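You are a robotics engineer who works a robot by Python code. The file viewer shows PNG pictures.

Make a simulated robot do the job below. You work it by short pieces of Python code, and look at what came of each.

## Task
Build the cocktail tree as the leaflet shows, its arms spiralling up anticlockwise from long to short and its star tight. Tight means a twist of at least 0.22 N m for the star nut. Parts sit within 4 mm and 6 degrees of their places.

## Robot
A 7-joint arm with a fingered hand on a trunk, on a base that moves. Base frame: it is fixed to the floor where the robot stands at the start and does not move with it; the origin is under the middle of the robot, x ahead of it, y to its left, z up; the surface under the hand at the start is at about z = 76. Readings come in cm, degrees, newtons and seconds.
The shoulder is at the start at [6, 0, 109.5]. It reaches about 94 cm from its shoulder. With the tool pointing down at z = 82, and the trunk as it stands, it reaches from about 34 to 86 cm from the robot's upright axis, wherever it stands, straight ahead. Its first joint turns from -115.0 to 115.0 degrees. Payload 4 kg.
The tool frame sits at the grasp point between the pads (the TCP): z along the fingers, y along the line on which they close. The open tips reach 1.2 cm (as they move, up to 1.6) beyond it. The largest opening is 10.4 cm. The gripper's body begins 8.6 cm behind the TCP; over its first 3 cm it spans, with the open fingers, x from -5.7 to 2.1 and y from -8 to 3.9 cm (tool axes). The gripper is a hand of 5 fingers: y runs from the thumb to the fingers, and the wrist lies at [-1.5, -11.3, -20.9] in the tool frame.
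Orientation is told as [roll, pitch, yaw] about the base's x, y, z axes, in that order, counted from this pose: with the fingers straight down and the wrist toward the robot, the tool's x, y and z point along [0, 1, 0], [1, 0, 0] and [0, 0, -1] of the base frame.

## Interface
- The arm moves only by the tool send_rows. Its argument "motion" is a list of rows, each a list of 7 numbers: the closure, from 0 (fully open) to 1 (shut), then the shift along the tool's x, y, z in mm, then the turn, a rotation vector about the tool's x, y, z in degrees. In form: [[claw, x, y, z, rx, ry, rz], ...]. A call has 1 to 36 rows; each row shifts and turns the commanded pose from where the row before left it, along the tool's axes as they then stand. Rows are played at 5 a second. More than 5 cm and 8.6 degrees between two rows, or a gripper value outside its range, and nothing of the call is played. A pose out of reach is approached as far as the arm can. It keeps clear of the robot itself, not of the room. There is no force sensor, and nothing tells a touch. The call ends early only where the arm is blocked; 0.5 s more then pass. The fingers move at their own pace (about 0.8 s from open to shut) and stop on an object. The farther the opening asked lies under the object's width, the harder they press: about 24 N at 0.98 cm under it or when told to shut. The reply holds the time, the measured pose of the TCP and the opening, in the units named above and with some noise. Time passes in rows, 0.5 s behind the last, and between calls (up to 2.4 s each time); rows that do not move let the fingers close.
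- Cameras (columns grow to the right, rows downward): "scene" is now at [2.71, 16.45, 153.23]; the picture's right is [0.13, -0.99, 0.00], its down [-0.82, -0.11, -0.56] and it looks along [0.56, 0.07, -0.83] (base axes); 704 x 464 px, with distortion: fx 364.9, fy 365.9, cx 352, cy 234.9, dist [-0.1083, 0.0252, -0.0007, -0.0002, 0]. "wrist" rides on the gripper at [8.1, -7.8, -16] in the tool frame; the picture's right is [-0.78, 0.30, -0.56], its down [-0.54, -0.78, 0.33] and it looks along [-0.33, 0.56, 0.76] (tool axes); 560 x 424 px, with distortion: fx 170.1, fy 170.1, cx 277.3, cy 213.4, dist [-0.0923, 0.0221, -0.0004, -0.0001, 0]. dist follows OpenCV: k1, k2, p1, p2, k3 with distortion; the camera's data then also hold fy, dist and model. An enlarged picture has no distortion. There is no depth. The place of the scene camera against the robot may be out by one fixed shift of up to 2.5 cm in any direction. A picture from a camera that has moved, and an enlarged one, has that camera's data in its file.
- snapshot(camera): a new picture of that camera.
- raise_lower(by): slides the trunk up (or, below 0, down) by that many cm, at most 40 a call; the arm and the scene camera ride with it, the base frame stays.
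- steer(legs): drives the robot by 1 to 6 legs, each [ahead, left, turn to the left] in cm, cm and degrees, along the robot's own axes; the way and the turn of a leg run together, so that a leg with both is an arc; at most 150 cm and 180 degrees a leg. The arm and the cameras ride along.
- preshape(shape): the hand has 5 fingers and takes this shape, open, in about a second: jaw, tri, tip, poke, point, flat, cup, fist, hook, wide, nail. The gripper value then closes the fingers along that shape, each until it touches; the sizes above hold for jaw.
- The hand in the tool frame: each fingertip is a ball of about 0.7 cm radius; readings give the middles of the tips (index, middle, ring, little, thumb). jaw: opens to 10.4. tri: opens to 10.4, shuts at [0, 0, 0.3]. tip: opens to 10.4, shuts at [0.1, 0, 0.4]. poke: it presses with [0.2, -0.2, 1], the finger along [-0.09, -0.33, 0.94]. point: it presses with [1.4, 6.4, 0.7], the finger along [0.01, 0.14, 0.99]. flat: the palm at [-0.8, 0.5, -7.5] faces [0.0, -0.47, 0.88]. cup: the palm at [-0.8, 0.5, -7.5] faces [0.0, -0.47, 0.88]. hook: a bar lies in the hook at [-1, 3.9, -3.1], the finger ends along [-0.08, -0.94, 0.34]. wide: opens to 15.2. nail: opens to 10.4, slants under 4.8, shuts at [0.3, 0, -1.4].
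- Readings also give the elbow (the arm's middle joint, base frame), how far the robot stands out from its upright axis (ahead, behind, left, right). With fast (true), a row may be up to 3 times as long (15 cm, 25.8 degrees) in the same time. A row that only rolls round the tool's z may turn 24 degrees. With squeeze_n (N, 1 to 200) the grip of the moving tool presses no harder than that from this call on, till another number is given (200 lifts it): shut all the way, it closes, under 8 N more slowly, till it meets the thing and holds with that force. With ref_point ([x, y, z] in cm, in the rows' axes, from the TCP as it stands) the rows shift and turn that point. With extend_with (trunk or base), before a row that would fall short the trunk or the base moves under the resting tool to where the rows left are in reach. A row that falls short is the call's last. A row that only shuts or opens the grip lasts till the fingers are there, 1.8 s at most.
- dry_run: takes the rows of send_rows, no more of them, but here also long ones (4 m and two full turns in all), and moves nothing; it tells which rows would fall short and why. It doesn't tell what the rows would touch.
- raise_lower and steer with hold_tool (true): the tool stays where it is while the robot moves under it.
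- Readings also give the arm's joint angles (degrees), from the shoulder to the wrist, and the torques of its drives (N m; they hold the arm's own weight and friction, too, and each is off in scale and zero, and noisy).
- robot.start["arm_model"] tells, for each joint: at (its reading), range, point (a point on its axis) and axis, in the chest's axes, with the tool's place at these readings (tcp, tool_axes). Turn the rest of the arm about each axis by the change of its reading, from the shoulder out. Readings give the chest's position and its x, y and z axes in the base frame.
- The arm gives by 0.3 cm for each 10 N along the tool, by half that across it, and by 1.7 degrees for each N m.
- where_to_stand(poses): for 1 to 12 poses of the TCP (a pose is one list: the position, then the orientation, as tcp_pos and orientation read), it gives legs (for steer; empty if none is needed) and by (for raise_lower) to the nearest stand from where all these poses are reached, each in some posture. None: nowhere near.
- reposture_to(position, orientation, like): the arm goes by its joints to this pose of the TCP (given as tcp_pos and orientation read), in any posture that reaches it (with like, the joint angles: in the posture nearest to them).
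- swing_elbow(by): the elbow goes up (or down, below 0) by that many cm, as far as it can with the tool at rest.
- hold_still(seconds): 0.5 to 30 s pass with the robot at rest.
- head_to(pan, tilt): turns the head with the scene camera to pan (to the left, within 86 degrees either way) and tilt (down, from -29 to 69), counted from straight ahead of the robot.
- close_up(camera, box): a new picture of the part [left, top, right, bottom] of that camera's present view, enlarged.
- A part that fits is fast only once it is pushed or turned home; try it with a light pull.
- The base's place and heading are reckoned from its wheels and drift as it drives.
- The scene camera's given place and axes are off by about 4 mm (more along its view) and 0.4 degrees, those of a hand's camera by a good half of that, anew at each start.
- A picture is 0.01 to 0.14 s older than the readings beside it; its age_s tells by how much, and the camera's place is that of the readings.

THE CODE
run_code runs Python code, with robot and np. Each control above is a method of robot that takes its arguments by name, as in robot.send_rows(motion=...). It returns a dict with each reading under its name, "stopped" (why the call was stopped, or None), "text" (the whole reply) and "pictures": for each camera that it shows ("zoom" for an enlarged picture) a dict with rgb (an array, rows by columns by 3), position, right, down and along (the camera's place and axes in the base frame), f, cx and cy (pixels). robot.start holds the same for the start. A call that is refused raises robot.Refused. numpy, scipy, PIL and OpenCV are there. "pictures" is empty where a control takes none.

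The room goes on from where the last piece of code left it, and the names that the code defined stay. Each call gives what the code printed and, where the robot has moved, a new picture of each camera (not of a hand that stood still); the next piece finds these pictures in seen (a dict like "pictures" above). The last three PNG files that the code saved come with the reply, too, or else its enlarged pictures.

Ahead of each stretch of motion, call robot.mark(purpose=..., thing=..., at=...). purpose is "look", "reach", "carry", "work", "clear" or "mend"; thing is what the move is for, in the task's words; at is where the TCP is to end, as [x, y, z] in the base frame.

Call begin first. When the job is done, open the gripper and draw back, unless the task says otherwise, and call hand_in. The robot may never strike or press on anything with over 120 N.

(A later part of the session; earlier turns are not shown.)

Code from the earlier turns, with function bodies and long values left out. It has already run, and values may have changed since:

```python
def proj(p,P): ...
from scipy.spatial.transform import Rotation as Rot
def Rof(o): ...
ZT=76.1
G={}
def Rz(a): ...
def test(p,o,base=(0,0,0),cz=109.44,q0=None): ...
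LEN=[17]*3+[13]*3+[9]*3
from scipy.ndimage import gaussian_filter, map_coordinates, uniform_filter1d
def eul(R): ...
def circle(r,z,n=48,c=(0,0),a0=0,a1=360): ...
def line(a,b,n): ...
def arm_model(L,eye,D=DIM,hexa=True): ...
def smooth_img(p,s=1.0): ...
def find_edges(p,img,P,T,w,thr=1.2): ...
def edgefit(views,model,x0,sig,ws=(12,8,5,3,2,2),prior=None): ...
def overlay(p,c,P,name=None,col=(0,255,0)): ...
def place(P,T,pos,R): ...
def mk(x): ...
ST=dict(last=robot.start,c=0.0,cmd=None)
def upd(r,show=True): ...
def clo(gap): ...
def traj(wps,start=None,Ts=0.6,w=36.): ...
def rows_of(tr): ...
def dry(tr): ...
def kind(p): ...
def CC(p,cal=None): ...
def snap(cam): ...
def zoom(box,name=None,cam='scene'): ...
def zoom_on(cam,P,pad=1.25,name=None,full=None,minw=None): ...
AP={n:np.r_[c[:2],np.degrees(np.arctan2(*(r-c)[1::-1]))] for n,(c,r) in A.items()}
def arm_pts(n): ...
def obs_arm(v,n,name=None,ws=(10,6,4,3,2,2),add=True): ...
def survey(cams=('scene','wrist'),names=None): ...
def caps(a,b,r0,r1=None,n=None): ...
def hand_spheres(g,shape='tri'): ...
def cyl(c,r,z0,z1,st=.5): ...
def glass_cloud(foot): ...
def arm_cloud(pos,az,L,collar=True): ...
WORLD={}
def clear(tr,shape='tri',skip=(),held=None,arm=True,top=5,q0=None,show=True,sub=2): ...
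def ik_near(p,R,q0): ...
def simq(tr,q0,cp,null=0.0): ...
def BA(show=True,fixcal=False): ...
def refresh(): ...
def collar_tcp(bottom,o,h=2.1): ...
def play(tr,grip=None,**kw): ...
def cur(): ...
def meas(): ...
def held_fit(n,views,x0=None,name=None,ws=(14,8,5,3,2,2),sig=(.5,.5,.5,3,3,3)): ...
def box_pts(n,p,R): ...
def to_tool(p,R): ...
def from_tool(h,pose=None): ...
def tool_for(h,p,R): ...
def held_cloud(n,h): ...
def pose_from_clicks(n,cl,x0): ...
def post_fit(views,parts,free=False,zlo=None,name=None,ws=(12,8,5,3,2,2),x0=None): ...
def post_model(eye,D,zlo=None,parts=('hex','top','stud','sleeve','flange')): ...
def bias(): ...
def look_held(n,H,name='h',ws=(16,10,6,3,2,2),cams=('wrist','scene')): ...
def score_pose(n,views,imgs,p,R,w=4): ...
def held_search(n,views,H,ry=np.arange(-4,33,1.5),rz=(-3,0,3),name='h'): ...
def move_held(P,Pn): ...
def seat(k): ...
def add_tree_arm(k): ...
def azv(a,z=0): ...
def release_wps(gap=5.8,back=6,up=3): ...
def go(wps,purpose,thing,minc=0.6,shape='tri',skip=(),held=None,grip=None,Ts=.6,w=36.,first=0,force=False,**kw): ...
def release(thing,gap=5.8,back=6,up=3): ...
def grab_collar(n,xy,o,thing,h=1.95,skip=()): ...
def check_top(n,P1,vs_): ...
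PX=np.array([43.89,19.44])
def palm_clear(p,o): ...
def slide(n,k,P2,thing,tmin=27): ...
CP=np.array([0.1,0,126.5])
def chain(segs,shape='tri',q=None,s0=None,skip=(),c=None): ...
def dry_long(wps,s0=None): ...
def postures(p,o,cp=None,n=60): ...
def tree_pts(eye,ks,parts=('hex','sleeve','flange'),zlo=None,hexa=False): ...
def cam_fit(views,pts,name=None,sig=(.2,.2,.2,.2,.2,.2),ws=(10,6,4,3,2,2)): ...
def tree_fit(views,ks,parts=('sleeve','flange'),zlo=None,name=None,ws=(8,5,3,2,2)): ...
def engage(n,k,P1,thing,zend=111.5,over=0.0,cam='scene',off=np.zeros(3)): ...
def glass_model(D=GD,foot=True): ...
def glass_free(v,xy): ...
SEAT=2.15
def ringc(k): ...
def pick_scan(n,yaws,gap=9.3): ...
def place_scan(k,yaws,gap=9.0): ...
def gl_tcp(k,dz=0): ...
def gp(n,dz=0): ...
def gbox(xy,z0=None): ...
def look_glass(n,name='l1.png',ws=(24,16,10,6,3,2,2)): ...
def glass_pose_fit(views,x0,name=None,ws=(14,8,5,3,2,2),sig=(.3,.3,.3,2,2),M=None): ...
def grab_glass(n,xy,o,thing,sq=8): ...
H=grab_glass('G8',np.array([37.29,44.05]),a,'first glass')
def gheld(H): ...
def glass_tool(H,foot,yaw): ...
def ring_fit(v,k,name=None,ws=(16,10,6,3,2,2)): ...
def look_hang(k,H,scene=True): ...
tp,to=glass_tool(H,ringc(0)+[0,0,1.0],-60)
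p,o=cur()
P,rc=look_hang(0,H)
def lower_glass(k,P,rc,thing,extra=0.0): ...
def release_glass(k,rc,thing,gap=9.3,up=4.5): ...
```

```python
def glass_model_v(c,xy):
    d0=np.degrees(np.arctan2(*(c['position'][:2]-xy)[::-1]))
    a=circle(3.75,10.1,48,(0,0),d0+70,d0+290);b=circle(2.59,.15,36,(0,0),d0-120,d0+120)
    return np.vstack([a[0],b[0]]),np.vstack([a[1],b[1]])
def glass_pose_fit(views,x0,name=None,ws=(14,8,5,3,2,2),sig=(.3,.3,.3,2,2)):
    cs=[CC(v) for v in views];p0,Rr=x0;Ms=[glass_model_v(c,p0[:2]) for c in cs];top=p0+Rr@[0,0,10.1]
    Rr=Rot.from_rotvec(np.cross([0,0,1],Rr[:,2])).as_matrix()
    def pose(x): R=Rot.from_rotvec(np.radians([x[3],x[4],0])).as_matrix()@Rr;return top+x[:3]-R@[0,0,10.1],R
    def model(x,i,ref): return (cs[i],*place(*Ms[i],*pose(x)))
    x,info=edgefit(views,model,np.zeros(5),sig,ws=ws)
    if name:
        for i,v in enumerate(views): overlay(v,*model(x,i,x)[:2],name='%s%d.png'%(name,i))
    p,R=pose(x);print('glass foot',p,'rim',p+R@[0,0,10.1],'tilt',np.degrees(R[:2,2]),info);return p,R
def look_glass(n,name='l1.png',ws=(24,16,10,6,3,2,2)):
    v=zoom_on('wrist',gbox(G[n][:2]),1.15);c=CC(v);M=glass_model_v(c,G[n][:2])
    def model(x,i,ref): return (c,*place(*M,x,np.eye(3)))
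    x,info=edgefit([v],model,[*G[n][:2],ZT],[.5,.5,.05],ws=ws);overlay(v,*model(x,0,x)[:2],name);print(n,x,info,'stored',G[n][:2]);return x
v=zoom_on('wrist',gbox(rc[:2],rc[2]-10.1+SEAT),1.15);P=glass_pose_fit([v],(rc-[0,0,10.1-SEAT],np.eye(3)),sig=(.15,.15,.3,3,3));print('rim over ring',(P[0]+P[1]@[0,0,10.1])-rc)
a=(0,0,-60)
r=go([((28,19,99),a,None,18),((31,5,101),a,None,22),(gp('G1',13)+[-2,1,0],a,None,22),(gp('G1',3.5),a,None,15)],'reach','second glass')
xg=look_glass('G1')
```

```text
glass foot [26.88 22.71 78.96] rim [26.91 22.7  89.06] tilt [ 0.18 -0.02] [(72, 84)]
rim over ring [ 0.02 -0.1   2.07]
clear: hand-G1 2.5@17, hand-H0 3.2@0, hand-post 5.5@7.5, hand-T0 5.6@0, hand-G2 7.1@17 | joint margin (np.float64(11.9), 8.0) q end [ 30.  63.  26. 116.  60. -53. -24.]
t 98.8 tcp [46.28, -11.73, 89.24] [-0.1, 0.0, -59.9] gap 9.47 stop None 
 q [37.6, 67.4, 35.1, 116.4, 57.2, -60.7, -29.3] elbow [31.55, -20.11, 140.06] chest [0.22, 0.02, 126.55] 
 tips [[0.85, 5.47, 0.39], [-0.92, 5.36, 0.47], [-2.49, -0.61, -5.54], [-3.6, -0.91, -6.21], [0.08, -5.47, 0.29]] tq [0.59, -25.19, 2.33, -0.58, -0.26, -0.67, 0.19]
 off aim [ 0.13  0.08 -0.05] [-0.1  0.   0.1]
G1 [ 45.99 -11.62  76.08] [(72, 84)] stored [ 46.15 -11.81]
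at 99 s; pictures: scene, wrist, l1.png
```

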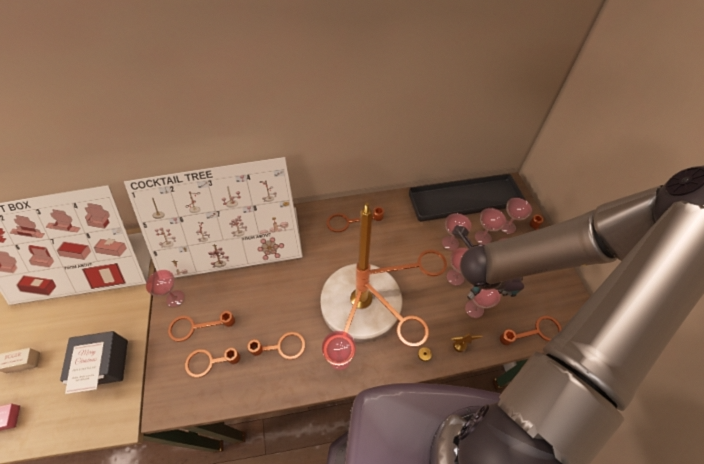

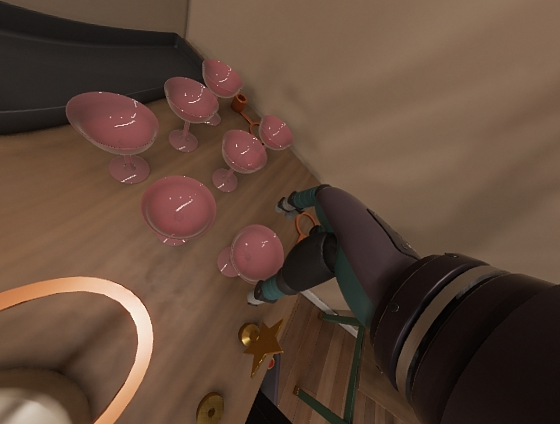

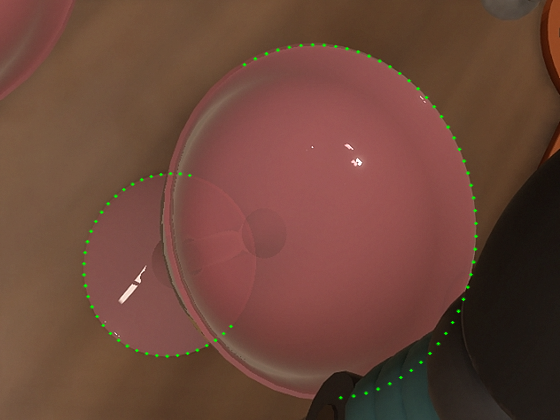

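```python
SEAT=2.08
H=grab_glass('G1',xg[:2],a,'second glass')
tp,to=glass_tool(H,ringc(1)+[-.25,.12,1.0],-52);p,o=cur()
r=go([(p+[0,0,3],o,None,10),(p+[-1,0,14],o,None,20),(tp+[2,-3,2.5],to,None,20),(tp,to,None,8)],'carry','second glass',held=gheld(H))
P,rc=look_hang(1,H)
```

```text
clear: hand-T2 6.4@5, hand-G4 6.5@5, hand-G2 6.6@3.5, hand-star 7.5@5, hand-table 8.6@5 | joint margin (np.float64(35.8), 0.0) q end [ 35.  73.  32. 113.  53. -61. -26.]
t 102.0 tcp [45.79, -11.73, 85.76] [0.0, 0.2, -60.1] gap 6.91 stop None 
 q [36.0, 72.9, 32.3, 113.6, 53.0, -61.2, -26.0] elbow [32.99, -19.44, 136.85] chest [0.23, 0.02, 126.55] 
 tips [[0.89, 4.07, 0.46], [-0.91, 4.02, 0.33], [-2.52, -0.65, -5.53], [-3.6, -0.91, -6.21], [-0.01, -4.33, 0.32]] tq [0.88, -24.78, 1.94, -0.64, -0.42, -0.68, 0.17]
 off aim [-0.13 -0.03 -0.06] [ 0.   0.2 -0.1]
glass foot [ 45.95 -11.61  75.99] rim [ 45.99 -11.56  86.09] tilt [0.23 0.3 ] [(64, 84)]
in hand [0.2  0.01 9.77] [ 0.01 -0.01 -1.  ]
clear: held-T1 1.4@15, held-G2 3.0@0, hand-G2 5.4@1, hand-post 5.7@10.5, held-T2 6.4@8.5 | joint margin (np.float64(10.6), 12.0) q end [ 11.  47.  53. 141.  87. -71. -11.]
t 106.3 tcp [32.28, 6.59, 101.22] [0.3, 0.6, -52.0] gap 6.63 stop None 
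 q [14.5, 49.7, 56.5, 141.0, 86.2, -75.2, -11.2] elbow [31.62, -6.71, 149.37] chest [0.05, 0.1, 126.45] 
 tips [[0.83, 4.01, 0.42], [-0.96, 3.78, 0.41], [-2.47, -0.51, -6.48], [-3.63, -0.59, -7.12], [0.06, -4.21, 0.28]] tq [1.27, -18.18, 1.51, -0.71, -0.29, -0.68, 0.09]
 off aim [0.01 0.01 0.03] [-0.05  0.26 -0.  ]
ring 1 off [-0.14  0.1  -0.07] [(84, 127)]
glass foot [32.43  6.79 91.62] rim [ 32.41   6.6  101.72] tilt [-0.14 -1.09] [(28, 84), (57, 84)]
foot - ring [-0.12  0.04  1.27]
at 106 s; pictures: scene, wrist, g0.png, l1.png, l2.png
```

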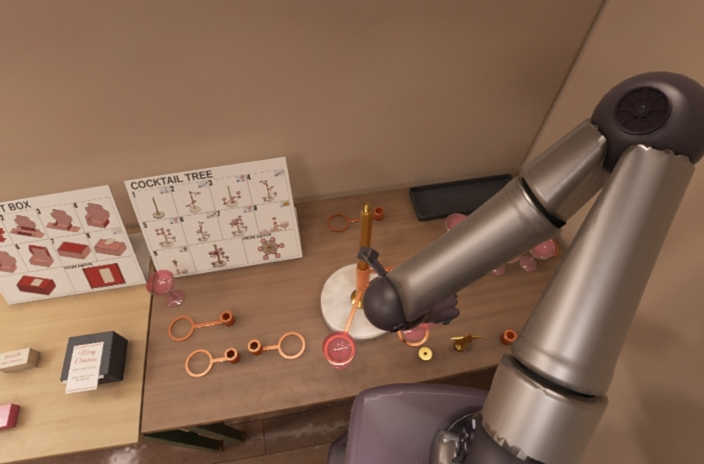

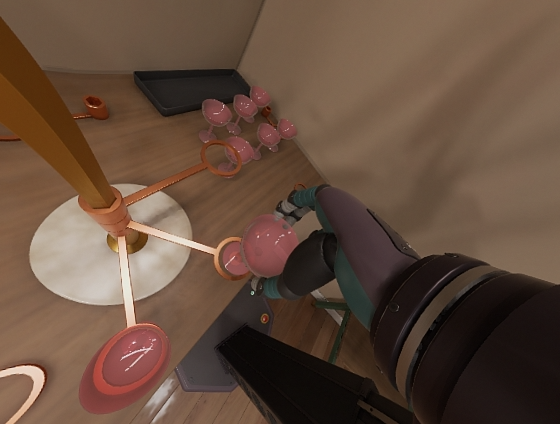

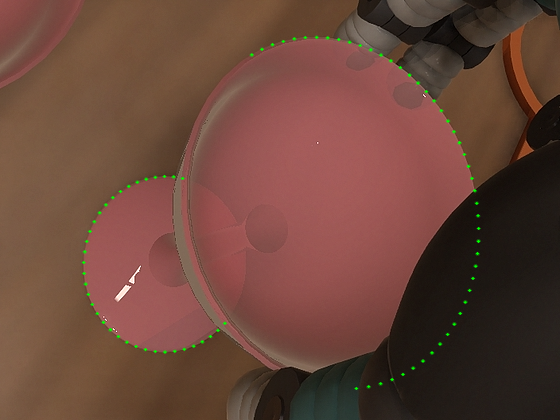

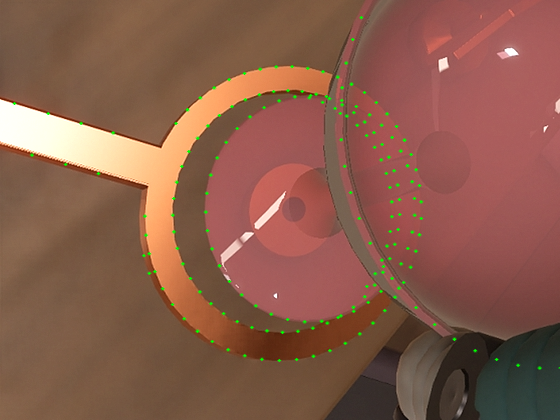

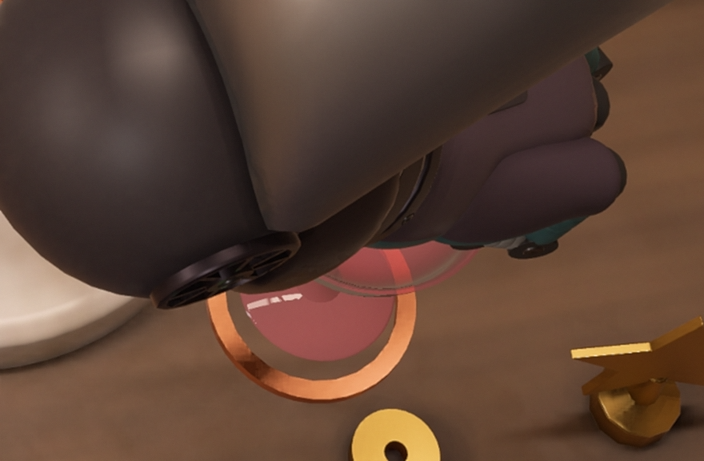

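```python
Pn=lower_glass(1,P,rc,'second glass')
assert abs(to_tool(*Pn)[0][2]-H[0][2])<0.6
release_glass(1,rc,'second glass');
```

```text
clear: hand-post 6.3@9, hand-T2 9.7@10, hand-H0 10.6@10, hand-star 12.2@10, fore-post 12.3@10 | joint margin (np.float64(11.3), 0.5) q end [  1.  64.  36. 135.  71. -72.   2.]
t 108.6 tcp [32.44, 6.68, 91.97] [0.3, 0.5, -52.0] gap 6.59 stop None 
 q [5.8, 67.9, 40.9, 135.0, 69.4, -76.9, 0.7] elbow [38.54, -3.31, 139.5] chest [0.07, 0.12, 126.46] 
 tips [[0.91, 3.89, 0.42], [-0.96, 3.78, 0.41], [-2.47, -0.51, -6.48], [-3.63, -0.59, -7.12], [0.06, -4.21, 0.28]] tq [0.55, -19.58, 1.43, 0.58, -0.12, -0.63, 0.18]
 off aim [ 0.02 -0.05  0.07] [-0.05  0.16 -0.  ]
glass foot [32.44  6.98 82.26] rim [32.34  6.73 92.36] tilt [-0.6  -1.39] [(53, 84)]
in hand now [ 0.13 -0.15  9.71]
t 111.0 tcp [32.44, 6.61, 96.49] [0.4, 0.6, -51.9] gap 9.34 stop None 
 q [9.4, 59.5, 47.9, 138.5, 76.9, -76.6, -4.4] elbow [35.82, -4.87, 144.17] chest [0.07, 0.11, 126.41] 
 tips [[0.78, 5.28, 0.36], [-0.92, 5.39, 0.36], [-2.47, -0.65, -5.58], [-3.59, -0.98, -6.2], [-0.01, -5.38, 0.3]] tq [1.28, -19.78, 1.75, 0.37, 0.03, -0.64, 0.1]
 off aim [ 0.02 -0.12  0.09] [0.05 0.26 0.1 ]
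glass foot [32.52  6.95 82.38] rim [32.43  6.78 92.48] tilt [-0.48 -0.94] [(70, 84)]
rim over ring [-0.12  0.03  2.13]
at 111 s; pictures: scene, wrist, g0.png
```

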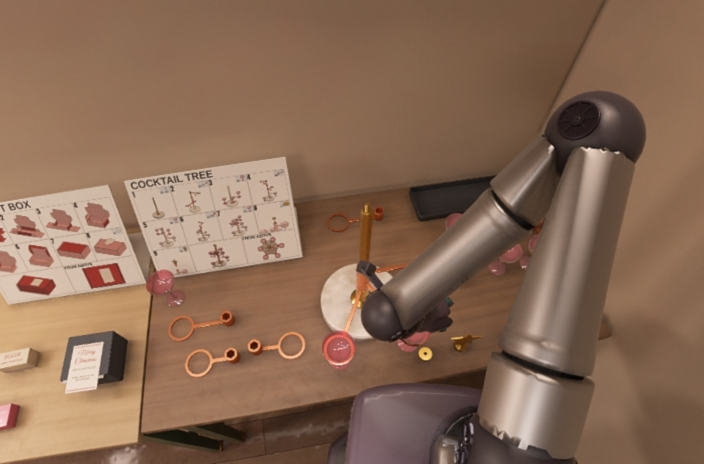

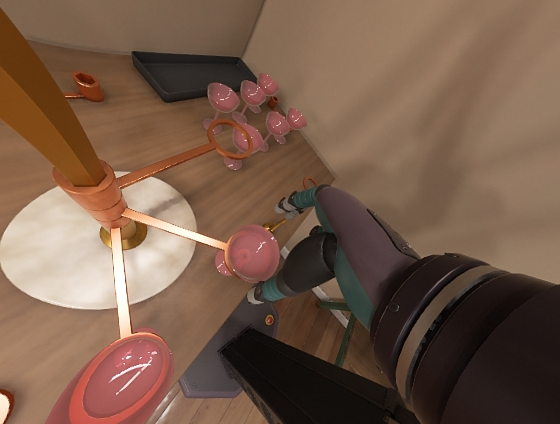

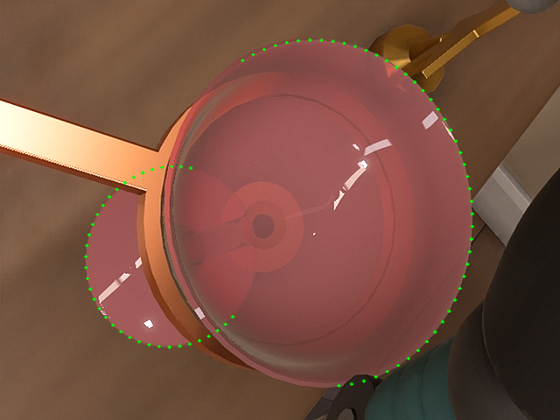

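```python
a=(0,0,-36);pick_scan('G2',range(-60,-10,6))
r=go([((36,3,100),(0,0,-50),None,18),((46,-6,102),(0,0,-42),None,22),(gp('G2',12),a,None,20),(gp('G2',3.5)+[-.15,.15,0],a,None,15)],'reach','third glass')
xg=look_glass('G2')
```

```text
G2 -60:1.9/56 -54:1.9/54 -48:2.0/52 -42:2.2/51 -36:2.5/50 -30:2.7/49 -24:2.3/48 -18:2.0/48 -12:1.7/48
clear: hand-G2 2.4@14, hand-T2 2.4@13.5, hand-H1 3.1@0, hand-G3 4.2@14, hand-post 4.3@3.5 | joint margin (np.float64(13.3), 2.5) q end [ 29.  67.  32. 105.  53. -46. -46.]
t 114.3 tcp [55.2, -6.5, 89.17] [0.1, 0.1, -36.0] gap 9.34 stop None 
 q [31.4, 68.7, 35.2, 105.7, 51.9, -48.7, -47.4] elbow [33.97, -16.83, 139.22] chest [0.17, -0.01, 126.59] 
 tips [[0.78, 5.28, 0.36], [-0.92, 5.39, 0.36], [-2.47, -0.65, -5.58], [-3.59, -0.98, -6.2], [-0.01, -5.38, 0.3]] tq [0.63, -25.92, 2.35, -2.12, -0.48, -0.5, 0.17]
 off aim [ 0.01 -0.04 -0.12] [0.1 0.1 0. ]
G2 [55.35 -6.55 76.08] [(71, 84)] stored [55.34 -6.61]
at 114 s; pictures: scene, wrist, l1.png
```

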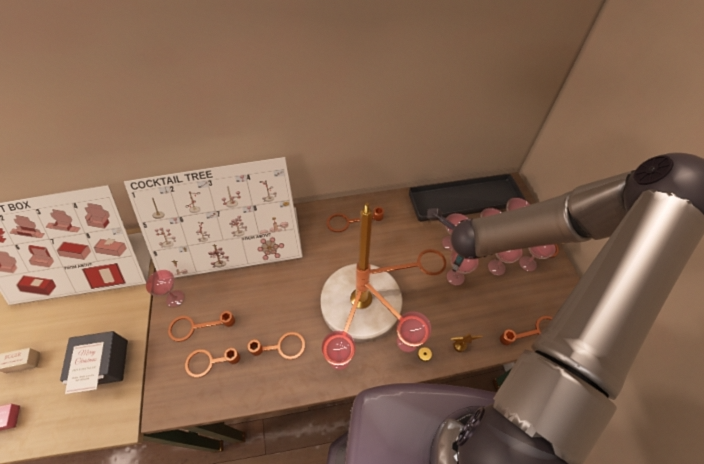

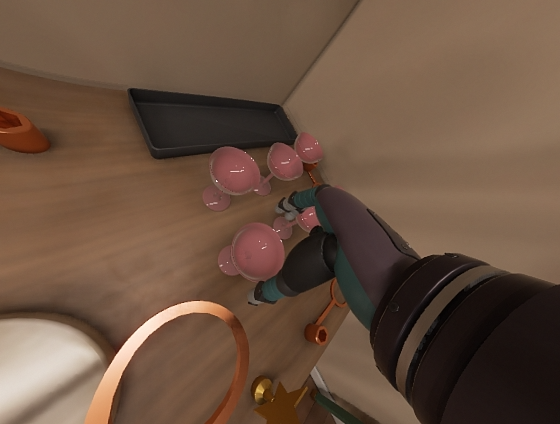

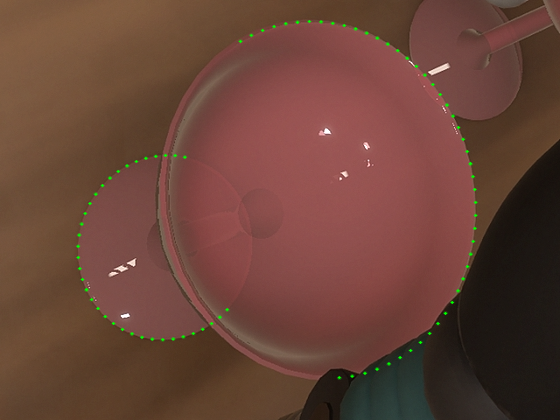

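```python
H=grab_glass('G2',xg[:2],a,'third glass')
tp,to=glass_tool(H,ringc(2)+[-.12,.1,1.0],-45);p,o=cur()
r=go([(p+[0,0,3],o,None,10),(p+[0,0,20],o,None,20),(tp+[1,-2,2.5],to,None,20),(tp,to,None,8)],'carry','third glass',held=gheld(H))
P,rc=look_hang(2,H,scene=False)
```

```text
clear: hand-T2 2.4@0, hand-G3 3.1@5, hand-G4 4.0@5, hand-G5 7.3@5, fore-T2 8.5@5 | joint margin (np.float64(46.5), 0.0) q end [ 30.  74.  33. 102.  48. -49. -45.]
t 117.2 tcp [55.37, -6.6, 85.81] [0.1, 0.1, -36.0] gap 7.12 stop None 
 q [30.3, 73.5, 33.3, 102.6, 48.2, -48.9, -45.0] elbow [34.86, -16.92, 136.34] chest [0.18, -0.01, 126.59] 
 tips [[0.89, 3.88, 0.36], [-0.9, 4.14, 0.42], [-2.47, -0.65, -5.58], [-3.59, -0.98, -6.2], [0.06, -4.5, 0.27]] tq [0.9, -27.21, 2.47, -1.74, -0.45, -0.47, 0.11]
 off aim [ 0.01 -0.06 -0.06] [0.1 0.1 0. ]
glass foot [55.23 -6.59 76.15] rim [55.26 -6.51 86.25] tilt [0.16 0.45] [(60, 84)]
in hand [-0.09 -0.1   9.66] [ 0.01 -0.   -1.  ]
clear: held-T2 1.4@14, hand-T2 3.0@0, hand-post 4.3@14, held-G3 4.3@0, hand-G3 4.7@0 | joint margin (np.float64(33.1), 14.0) q end [ 22.  43.  47. 119.  86. -58. -47.]
t 120.5 tcp [49.28, 3.19, 104.45] [0.6, 0.7, -44.9] gap 6.83 stop None 
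 q [23.6, 43.3, 47.9, 119.1, 86.1, -58.2, -47.7] elbow [28.16, -9.71, 152.19] chest [0.15, 0.04, 126.6] 
 tips [[0.94, 3.88, 0.42], [-0.95, 3.99, 0.37], [-2.49, -0.58, -6.52], [-3.76, -0.56, -7.16], [0.0, -4.13, 0.35]] tq [0.8, -20.49, 1.92, -3.52, -0.61, -0.44, 0.16]
 off aim [-0.07 -0.16 -0.03] [0.04 0.46 0.1 ]
ring 2 off [ 0.07 -0.07 -0.02] [(26, 127)]
glass foot [49.11  3.34 94.7 ] rim [ 49.2    3.21 104.79] tilt [ 0.53 -0.76] [(29, 84), (58, 84)]
foot - ring [-0.33  0.07  0.9 ]
at 120 s; pictures: scene, wrist, g0.png, l1.png
```

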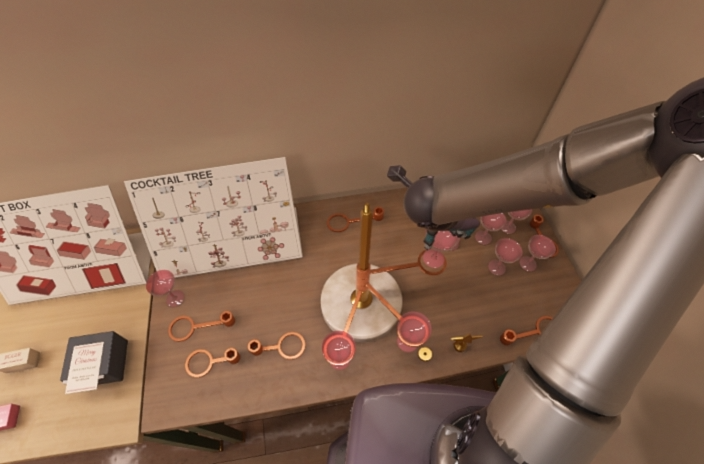

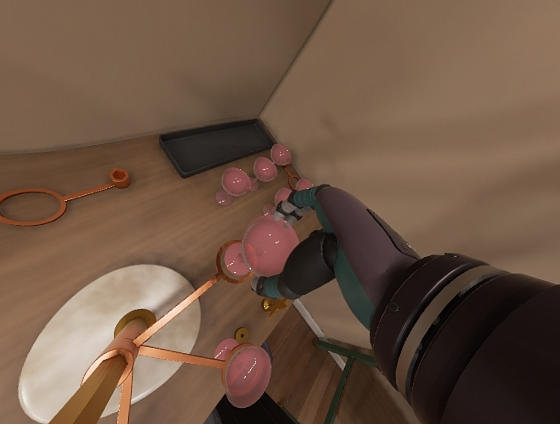

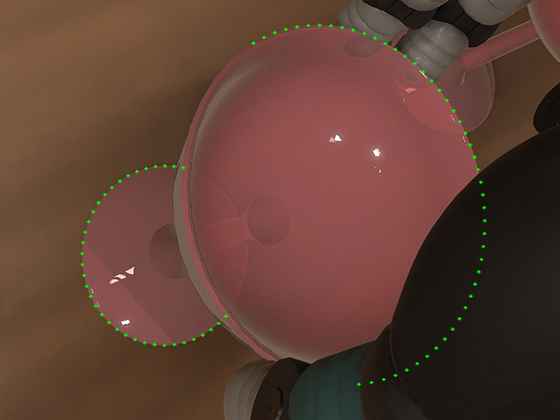

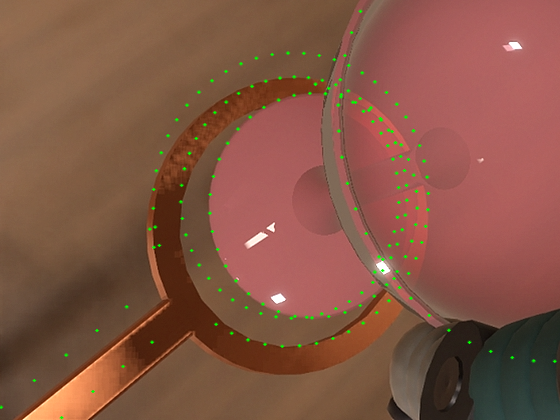

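```python
def grad_score(c,img,P,T):
    uv=np.atleast_2d(proj(c,P));t=np.atleast_2d(proj(c,P+0.01*T))-uv;t/=np.linalg.norm(t,axis=1)[:,None]+1e-12;n=np.stack([-t[:,1],t[:,0]],1)
    f=lambda X:np.stack([map_coordinates(img[:,:,k],[X[:,1],X[:,0]],order=1,mode='nearest') for k in range(3)],1)
    return np.minimum(np.linalg.norm(f(uv+2.5*n)-f(uv-2.5*n),axis=1),25).mean()
def ring_fit(v,k,name=None,ws=(6,4,3,2,2)):
    c=CC(v);p,R=seat(k);P,T=arm_model(LEN[k],R.T@(c['position']-p));m=P[:,0]>max(2.4,LEN[k]-9);P,T=place(P[m],T[m],p,R)
    img=smooth_img(v,2.0);gs=np.arange(-1,1.01,.08)
    best=max((grad_score(c,img,P+[a,b,0],T),a,b) for a in gs for b in gs)
    def model(x,i,ref): return (c,P+x,T)
    x,info=edgefit([v],model,[best[1],best[2],0],[.4,.4,.1],ws=ws)
    print('ring',k,'off',x,info);return ringc(k)+x,P+x
P,rc=look_hang(2,H)
```

```text
ring 2 off [-0.52  0.09 -0.15] [(97, 127)]
glass foot [49.11  3.34 94.69] rim [ 49.2    3.2  104.79] tilt [ 0.54 -0.78] [(29, 84), (58, 84)]
foot - ring [ 0.26 -0.09  1.02]
at 120 s; pictures: l1.png, l2.png
```

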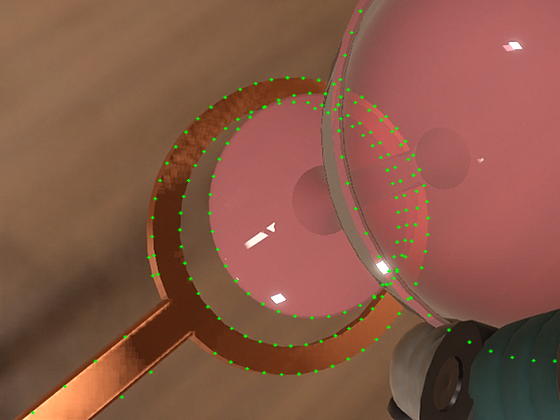

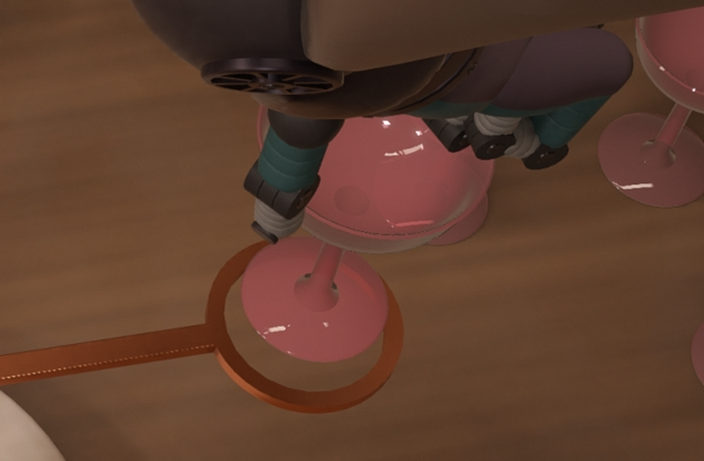

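```python
rc=rc+[0,.04,0.05]
Pn=lower_glass(2,P,rc,'third glass')
assert abs(to_tool(*Pn)[0][2]-H[0][2])<0.6
release_glass(2,rc,'third glass');
```

```text
clear: hand-post 2.7@10, fore-post 3.8@9.5, hand-H1 10.9@10, hand-T1 12.3@10, hand-T0 13.9@10 | joint margin (np.float64(32.9), 3.0) q end [ 16.  57.  38. 117.  72. -59. -34.]
t 122.9 tcp [49.03, 3.63, 95.66] [0.9, 0.6, -44.9] gap 6.8 stop None 
 q [17.8, 57.4, 39.8, 117.1, 71.1, -59.8, -34.2] elbow [34.11, -8.53, 145.44] chest [0.16, 0.02, 126.62] 
 tips [[0.97, 3.98, 0.34], [-0.79, 4.03, 0.38], [-2.54, -0.4, -6.55], [-3.76, -0.56, -7.16], [-0.07, -4.09, 0.29]] tq [0.58, -21.36, 2.34, -1.5, -0.38, -0.11, 0.11]
 off aim [0.04 0.01 0.18] [0.34 0.36 0.1 ]
glass foot [49.06  3.84 86.02] rim [49.02  3.51 96.12] tilt [-0.27 -1.9 ] [(53, 84)]
in hand now [ 0.02 -0.03  9.64]
t 125.1 tcp [49.03, 3.79, 99.94] [0.9, 0.6, -44.9] gap 9.39 stop None 
 q [19.7, 50.3, 43.2, 118.8, 78.0, -58.8, -39.5] elbow [31.14, -9.26, 148.85] chest [0.2, 0.09, 126.5] 
 tips [[0.89, 5.33, 0.42], [-0.8, 5.39, 0.42], [-2.42, -0.63, -5.54], [-3.72, -0.77, -6.25], [0.04, -5.38, 0.36]] tq [1.11, -22.73, 2.17, -2.45, -0.41, -0.54, 0.09]
 off aim [ 0.04  0.17 -0.04] [0.34 0.36 0.1 ]
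glass foot [48.86  3.65 85.64] rim [49.27  3.68 95.73] tilt [2.31 0.15] [(35, 84)]
rim over ring [0.42 0.2  2.02]
at 125 s; pictures: scene, wrist, g0.png
```

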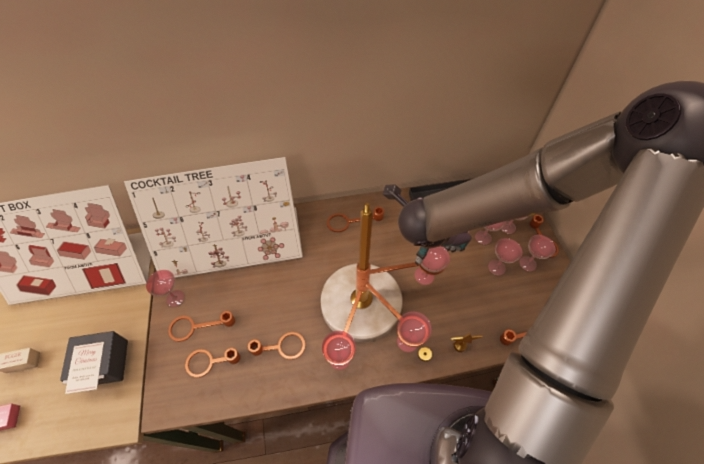

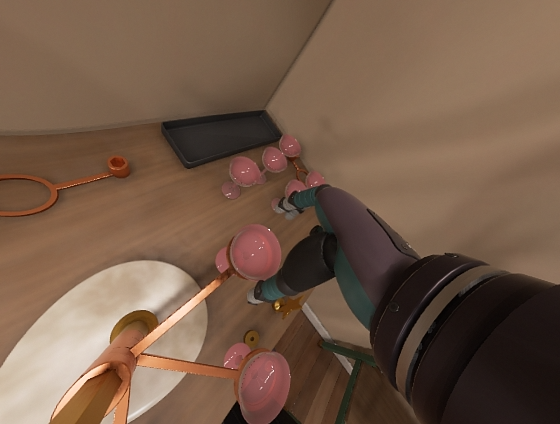

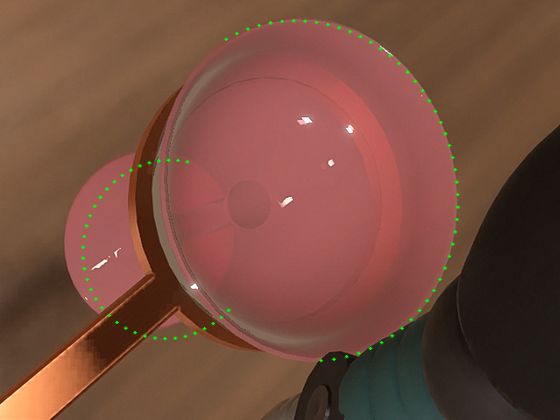

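```python
def glass_search(views,top,name='g',rng=.7):
    cs=[CC(v) for v in views];imgs=[smooth_img(v,2.) for v in views];Ms=[glass_model_v(c,top[:2]) for c in cs]
    def best(sl,rng):
        gs=np.arange(-rng,rng+.01,.07)
        return max((sum(grad_score(c,im,M[0][sl]+top-[0,0,10.1]+[a,b,0],M[1][sl]) for c,im,M in zip(cs,imgs,Ms)),a,b) for a in gs for b in gs)
    r_=best(slice(0,48),rng);f_=best(slice(48,None),rng+.5)
    t=top+[r_[1],r_[2],0];ax=np.array([r_[1]-f_[1],r_[2]-f_[2],10.1]);ax/=np.linalg.norm(ax)
    R=Rot.from_rotvec(np.cross([0,0,1],ax)).as_matrix()
    return glass_pose_fit(views,(t-10.1*ax,R),name=name,ws=(5,3,2,2),sig=(.2,.2,.2,2,2))
vw=zoom_on('wrist',gbox(rc[:2],rc[2]-10.1+SEAT),1.2);vs=zoom_on('scene',gbox(rc[:2],rc[2]-10.1+SEAT),1.4)
top=rc+[0,0,SEAT]
glass_search([vw],top,name=None);glass_search([vs],top,name=None);P=glass_search([vw,vs],top)
ring_fit(vw,2);ring_fit(zoom_on('scene',box_pts('L3',*seat(2))),2);
```

```text
glass foot [49.3   4.15 85.72] rim [49.22  3.54 95.81] tilt [-0.46 -3.44] [(64, 84)]
glass foot [49.49  3.92 85.74] rim [49.4   3.34 95.82] tilt [-0.48 -3.26] [(61, 84)]
glass foot [49.52  3.88 85.73] rim [49.19  3.64 95.82] tilt [-1.85 -1.33] [(40, 84), (43, 84)]
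ring 2 off [-0.16  0.43 -0.08] [(71, 132)]
ring 2 off [-0.18 -0.06 -0.02] [(50, 139)]
at 125 s; pictures: g0.png, g1.png
```

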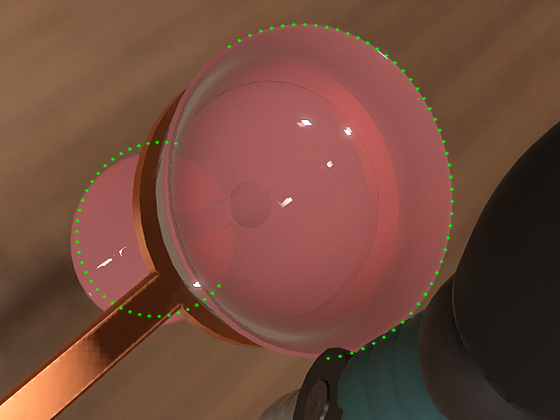

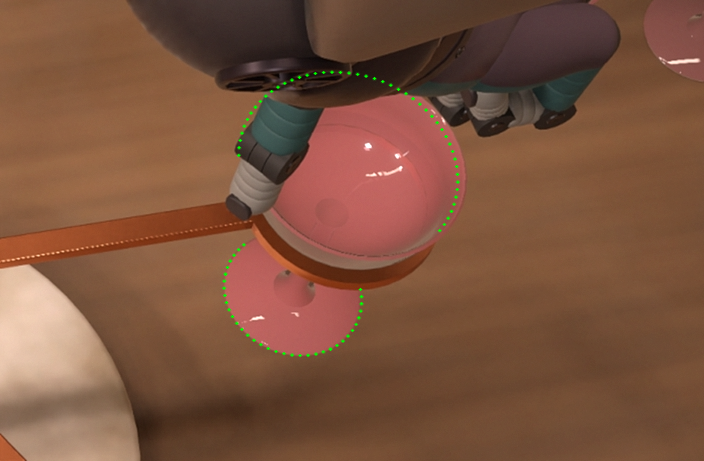

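```python
Pg=glass_search([vw],top,name=None)
Hn=(np.array([0.02,-0.03,9.72]),None)
Rt=Pg[1]@Rof((0,0,-45));tp=Pg[0]-Rt@Hn[0]-0.7*bias()[0];to=eul(Rt)-0.7*bias()[1];print(tp,to)
r=go([(tp+Pg[1]@[0,0,2.2],to,None,8),(tp,to,None,5)],'mend','third glass',skip=('H2','T2'),grip=1.0,Ts=.4,squeeze_n=6)
def look_seated(top,name='g'):
    vw=zoom_on('wrist',gbox(top[:2],top[2]-10.1),1.2);P=glass_search([vw],top,name=name,rng=.5);return P,vw
P,vw=look_seated(Pg[0]+Pg[1]@[0,0,10.1]);print(to_tool(*P)[0])
```

```text
glass foot [49.3   4.15 85.72] rim [49.22  3.54 95.81] tilt [-0.46 -3.44] [(64, 84)]
[49.2   3.41 95.46] [  2.52   1.86 -45.02]
clear: hand-post 2.7@0, fore-post 4.6@0, hand-H1 8.7@6, hand-T1 9.8@6, hand-T0 11.3@6 | joint margin (np.float64(33.3), 0.0) q end [ 19.  57.  39. 117.  70. -57. -33.]
t 128.5 tcp [49.3, 3.43, 95.37] [2.5, 1.9, -44.8] gap 7.3 stop None 
 q [19.7, 57.3, 40.0, 117.4, 69.9, -57.3, -34.0] elbow [33.66, -9.87, 145.13] chest [0.25, 0.05, 126.5] 
 tips [[0.93, 3.78, 0.43], [-0.94, 3.93, 0.43], [-2.42, -0.63, -5.54], [-3.72, -0.77, -6.25], [-0.07, -4.8, 0.31]] tq [0.83, -23.27, 2.26, -1.8, -0.35, -0.43, 0.07]
 off aim [ 0.1   0.02 -0.09] [-0.02  0.04  0.22]
glass foot [49.08  4.1  85.71] rim [49.03  3.33 95.78] tilt [-0.27 -4.42] [(53, 84)]
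[-0.1  -0.31  9.68]
at 129 s; pictures: scene, wrist, g0.png
```

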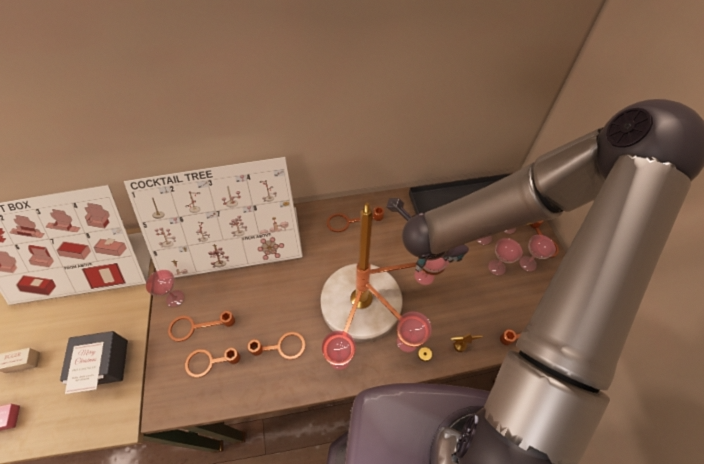

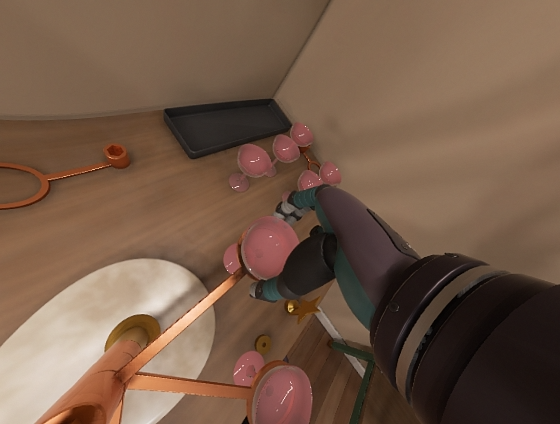

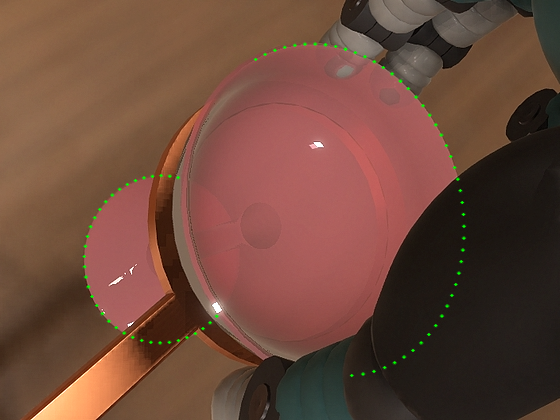

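```python
P,vw=look_seated(P[0]+P[1]@[0,0,10.1]);print(vw['position'],seen['wrist']['position'])
vs=zoom_on('scene',gbox(rc[:2],rc[2]-10.1+SEAT),1.4);Ps=glass_search([vs],top,name='s')
```

```text
glass foot [49.04  4.14 85.79] rim [49.01  3.42 95.86] tilt [-0.18 -4.06] [(55, 84)]
[ 49.4   13.77 112.1 ] [ 49.41  13.76 112.1 ]
glass foot [49.52  3.9  85.67] rim [48.91  3.52 95.74] tilt [-3.51 -2.17] [(39, 84)]
at 129 s; pictures: g0.png, s0.png
```

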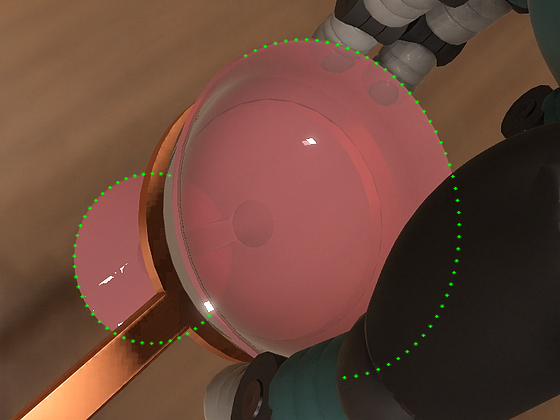

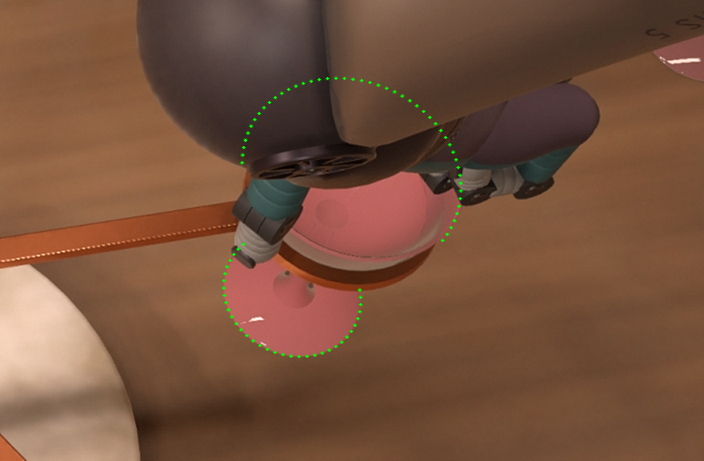

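```python
ax=np.array([np.radians(-.45),np.radians(-3.4),1.]);ax/=np.linalg.norm(ax)
D=Rot.from_rotvec(np.cross(ax,[0,0,1])).as_matrix();p,o=cur();piv=p+ax*1.0
p2=piv+D@(p-piv);o2=eul(D@Rof(o));print(p2,o2)
r=go([(p2,o2,None,2)],'mend','third glass',skip=('H2','T2'),Ts=.4,w=6)
P,vw=look_seated(P[0]+P[1]@[0,0,10.1])
vs=zoom_on('scene',gbox(rc[:2],rc[2]-10.1+SEAT),1.4);Ps=glass_search([vs],top+[.4,0,0],name='s')
```

```text
[49.19  3.35 95.45] [ -0.2   -0.23 -45.06]
clear: hand-post 2.9@5, fore-post 3.6@5, hand-H1 11.0@5, hand-T1 12.5@5, hand-T0 14.1@5 | joint margin (np.float64(34.7), 0.0) q end [ 16.  57.  38. 116.  72. -60. -35.]
t 130.0 tcp [49.26, 3.47, 95.41] [-0.1, 0.0, -44.8] gap 6.8 stop None 
 q [17.2, 57.6, 39.3, 116.5, 71.6, -60.3, -35.0] elbow [34.38, -8.7, 145.24] chest [0.25, 0.07, 126.5] 
 tips [[0.87, 3.69, 0.4], [-0.79, 3.72, 0.39], [-2.47, -0.46, -6.49], [-3.67, -0.51, -7.05], [0.03, -4.39, 0.28]] tq [0.71, -23.16, 2.03, -2.12, -0.35, -0.59, 0.2]
 off aim [ 0.07  0.12 -0.04] [0.1  0.23 0.26]
glass foot [49.    3.67 85.82] rim [49.09  3.42 95.92] tilt [ 0.51 -1.39] [(53, 84)]
glass foot [49.41  3.47 85.7 ] rim [48.55  4.01 95.75] tilt [-4.87  3.04] [(35, 84)]
at 130 s; pictures: scene, wrist, g0.png, s0.png
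```

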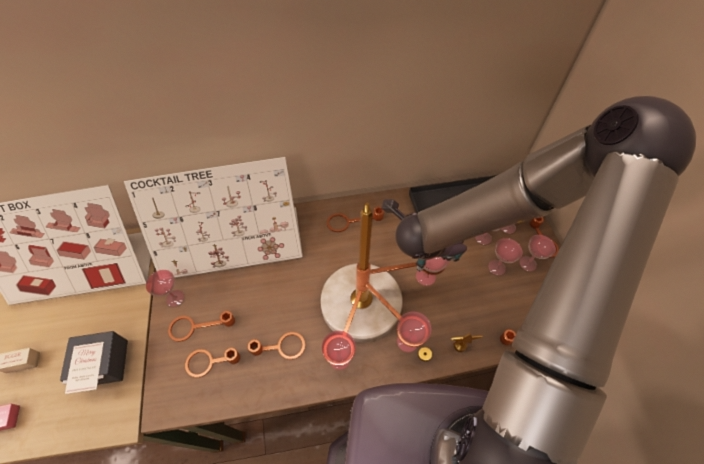

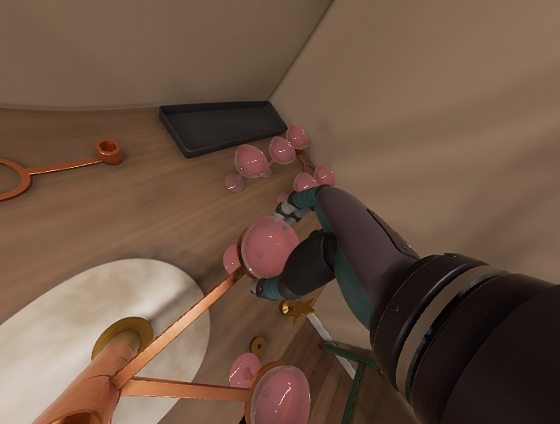

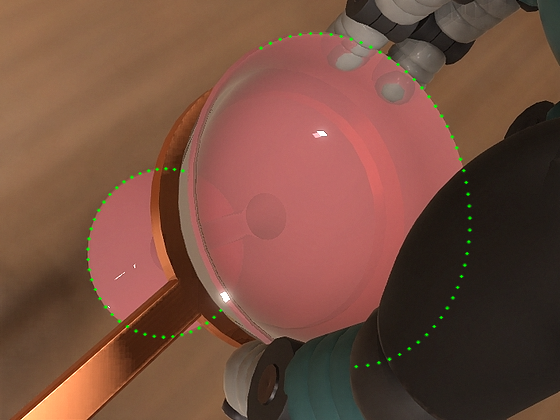

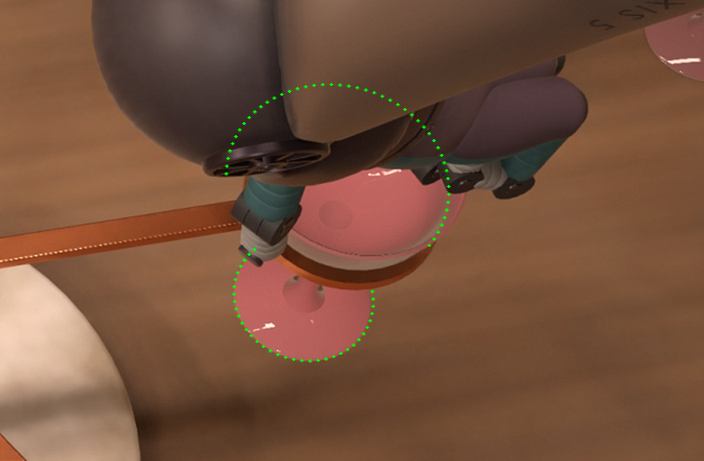

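```python
def release_glass(k,rc,thing,gap=9.3,up=4.5):
    ST['c']=clo(gap);p,o=cur()
    tr=traj([('wait',.4),(p+[0,0,up],o,None,12)],Ts=.4)
    robot.mark(purpose='clear',thing=thing,at=[float(a) for a in tr[-1,:3]]);play(tr)
    v=zoom_on('wrist',gbox(rc[:2],rc[2]-10.1+SEAT),1.2)
    P=glass_search([v],rc+[0,0,SEAT]);print('rim over ring',(P[0]+P[1]@[0,0,10.1])-rc);return P
release_glass(2,rc+[.2,0,0],'third glass')
vs=zoom_on('scene',gbox(rc[:2],rc[2]-10.1+SEAT),1.4);Ps=glass_search([vs],top+[.4,0,0],name='s')
```

```text
t 132.5 tcp [49.21, 3.36, 99.96] [0.0, -0.1, -44.8] gap 9.65 stop None 
 q [19.4, 50.0, 42.8, 118.5, 78.6, -59.3, -40.6] elbow [31.17, -8.95, 149.17] chest [0.24, 0.07, 126.5] 
 tips [[0.92, 5.41, 0.4], [-0.9, 5.32, 0.37], [-2.55, -0.65, -5.58], [-3.64, -0.79, -6.18], [-0.01, -5.53, 0.33]] tq [1.11, -22.8, 2.1, -2.39, -0.4, -0.56, 0.09]
 off aim [0.02 0.01 0.01] [0.2  0.13 0.26]
glass foot [49.1   3.46 85.73] rim [49.01  3.33 95.83] tilt [-0.49 -0.74] [(69, 84)]
rim over ring [-0.04 -0.15  2.11]
glass foot [49.52  3.35 85.66] rim [49.44  3.31 95.76] tilt [-0.47 -0.23] [(64, 84)]
at 132 s; pictures: scene, wrist, g0.png, s0.png
```

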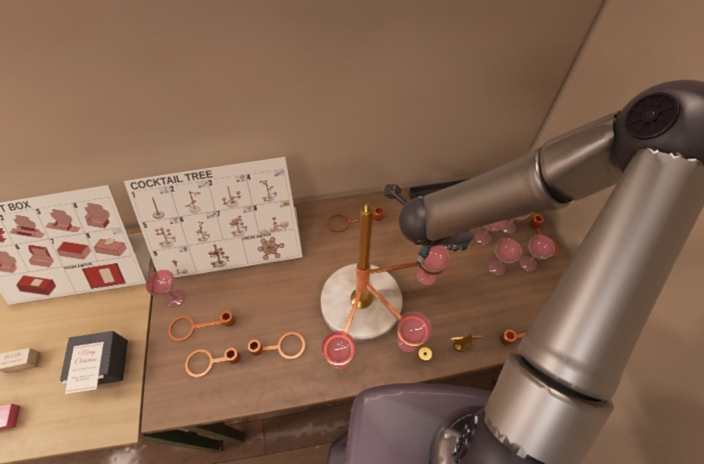

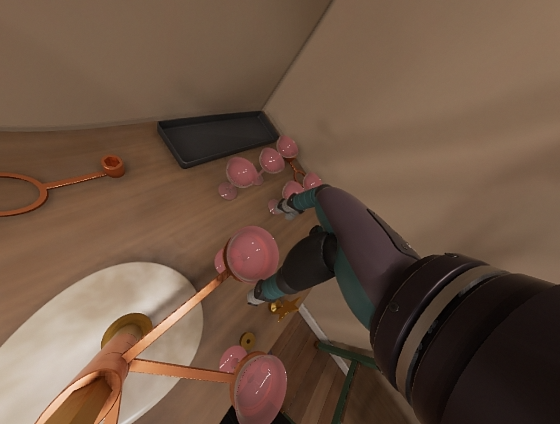

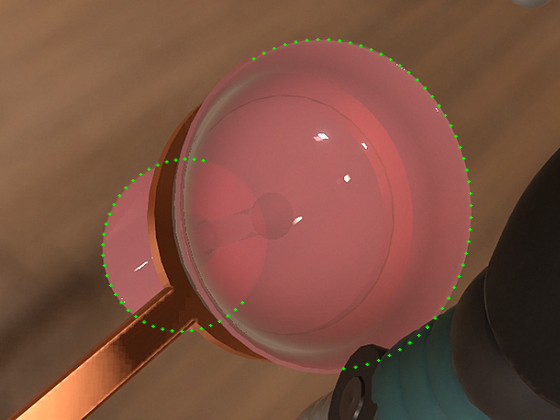

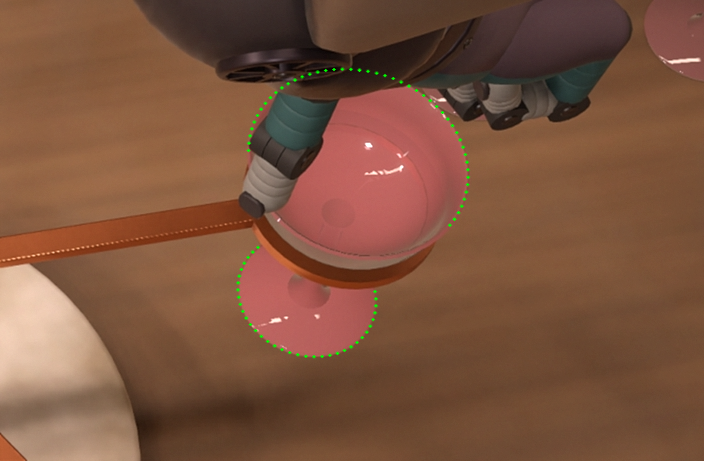

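```python
WORLD['star']=WORLD['star']+[.25,-.15,0];WORLD['cap']=WORLD['cap']+[.25,-.15,0]
def col_scan(n,yaws,t=30,cz=None,gap=5.8):
    out=[];cz=cz or CP[2];keep=ST['last']['chest position'];ST['last']['chest position']=[.1,0,cz]
    for y in yaws:
        g=collar_tcp(np.r_[AP[n][:2],ZT],(t,0,y),2.0);q,e,m,el=test(g,(t,0,y),cz=cz)
        o_=clear(np.array([np.r_[g+[0,0,dz],t,0,y,clo(gap)] for dz in(0,5,10,15)]),skip=(n,),show=False,top=3,q0=q,sub=1);o_=[a for a in o_ if a[0][1]!='table']
        out.append('%d:%s %.1f%s'%(y,'-'.join(o_[0][0]),o_[0][1][0],'/%d'%m if e<.1 else '/x'))
    ST['last']['chest position']=keep;print(n,' | '.join(out))
col_scan('M3',range(-110,-60,10))
o3=(30,0,-92);g=collar_tcp(np.r_[AP['M3'][:2],ZT],o3,2.0);o4=(30,0,-33)
segs=[[((46,-6,102),(8,0,-58),clo(7),20),(g+[1,0,19],o3,clo(5.8),22),(g+[0,0,6],o3,None,18)],([(g,o3,None,10)],('M3',)),
([(g+[0,0,20],o3,None,20),((46,-4,114),(30,0,-55),None,20),((46,12,125),o4,None,20),((*PX,123.3),o4,None,20)],('M3',)),([((*PX,99),o4,None,12)],('post','T2'))]
chain(segs);dry_long([w for sg in segs for w in (sg[0] if isinstance(sg,tuple) else sg)]);
```

```text
M3 -110:hand-star 2.1/41 | -100:hand-star 2.6/39 | -90:hand-star 3.1/37 | -80:hand-star 3.7/36 | -70:hand-star 4.4/37
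15 rows q2min 43 margin 16 err 0.0 elbow [ 29. -26. 132.] clear: hand-post 2.9@0, hand-H2 3.3@0, hand-M3 3.9@15 | joint margin (np.float64(15.8), 9.0) q end [ 47.  81.  19. 123.  24. -74.  33.]
6 rows q2min 82 margin 29 err 0.0 elbow [ 30. -26. 126.] clear: hand-table 0.8@6, hand-star 2.9@6, fore-H1 7.5@6 | joint margin (np.float64(28.8), 0.0) q end [ 45.  91.  17. 114.  21. -75.  34.]
21 rows q2min -8 margin 9 err 0.0 elbow [  4.   1. 161.] clear: hand-table 0.8@0, hand-star 2.9@0, hand-post 3.9@21 | joint margin (np.float64(8.9), 10.0) q end [ 13.  -3.  48. 129. 120. -26. -52.]
14 rows q2min -3 margin 15 err 0.0 elbow [ 35.  -2. 146.] clear: hand-T1 4.6@14, hand-H2 7.5@14, hand-T0 7.8@14 | joint margin (np.float64(13.9), 0.0) q end [  3.  56.  40. 131.  41. -64.  11.]
every row is in reach
at 132 s; pictures: scene, wrist
```

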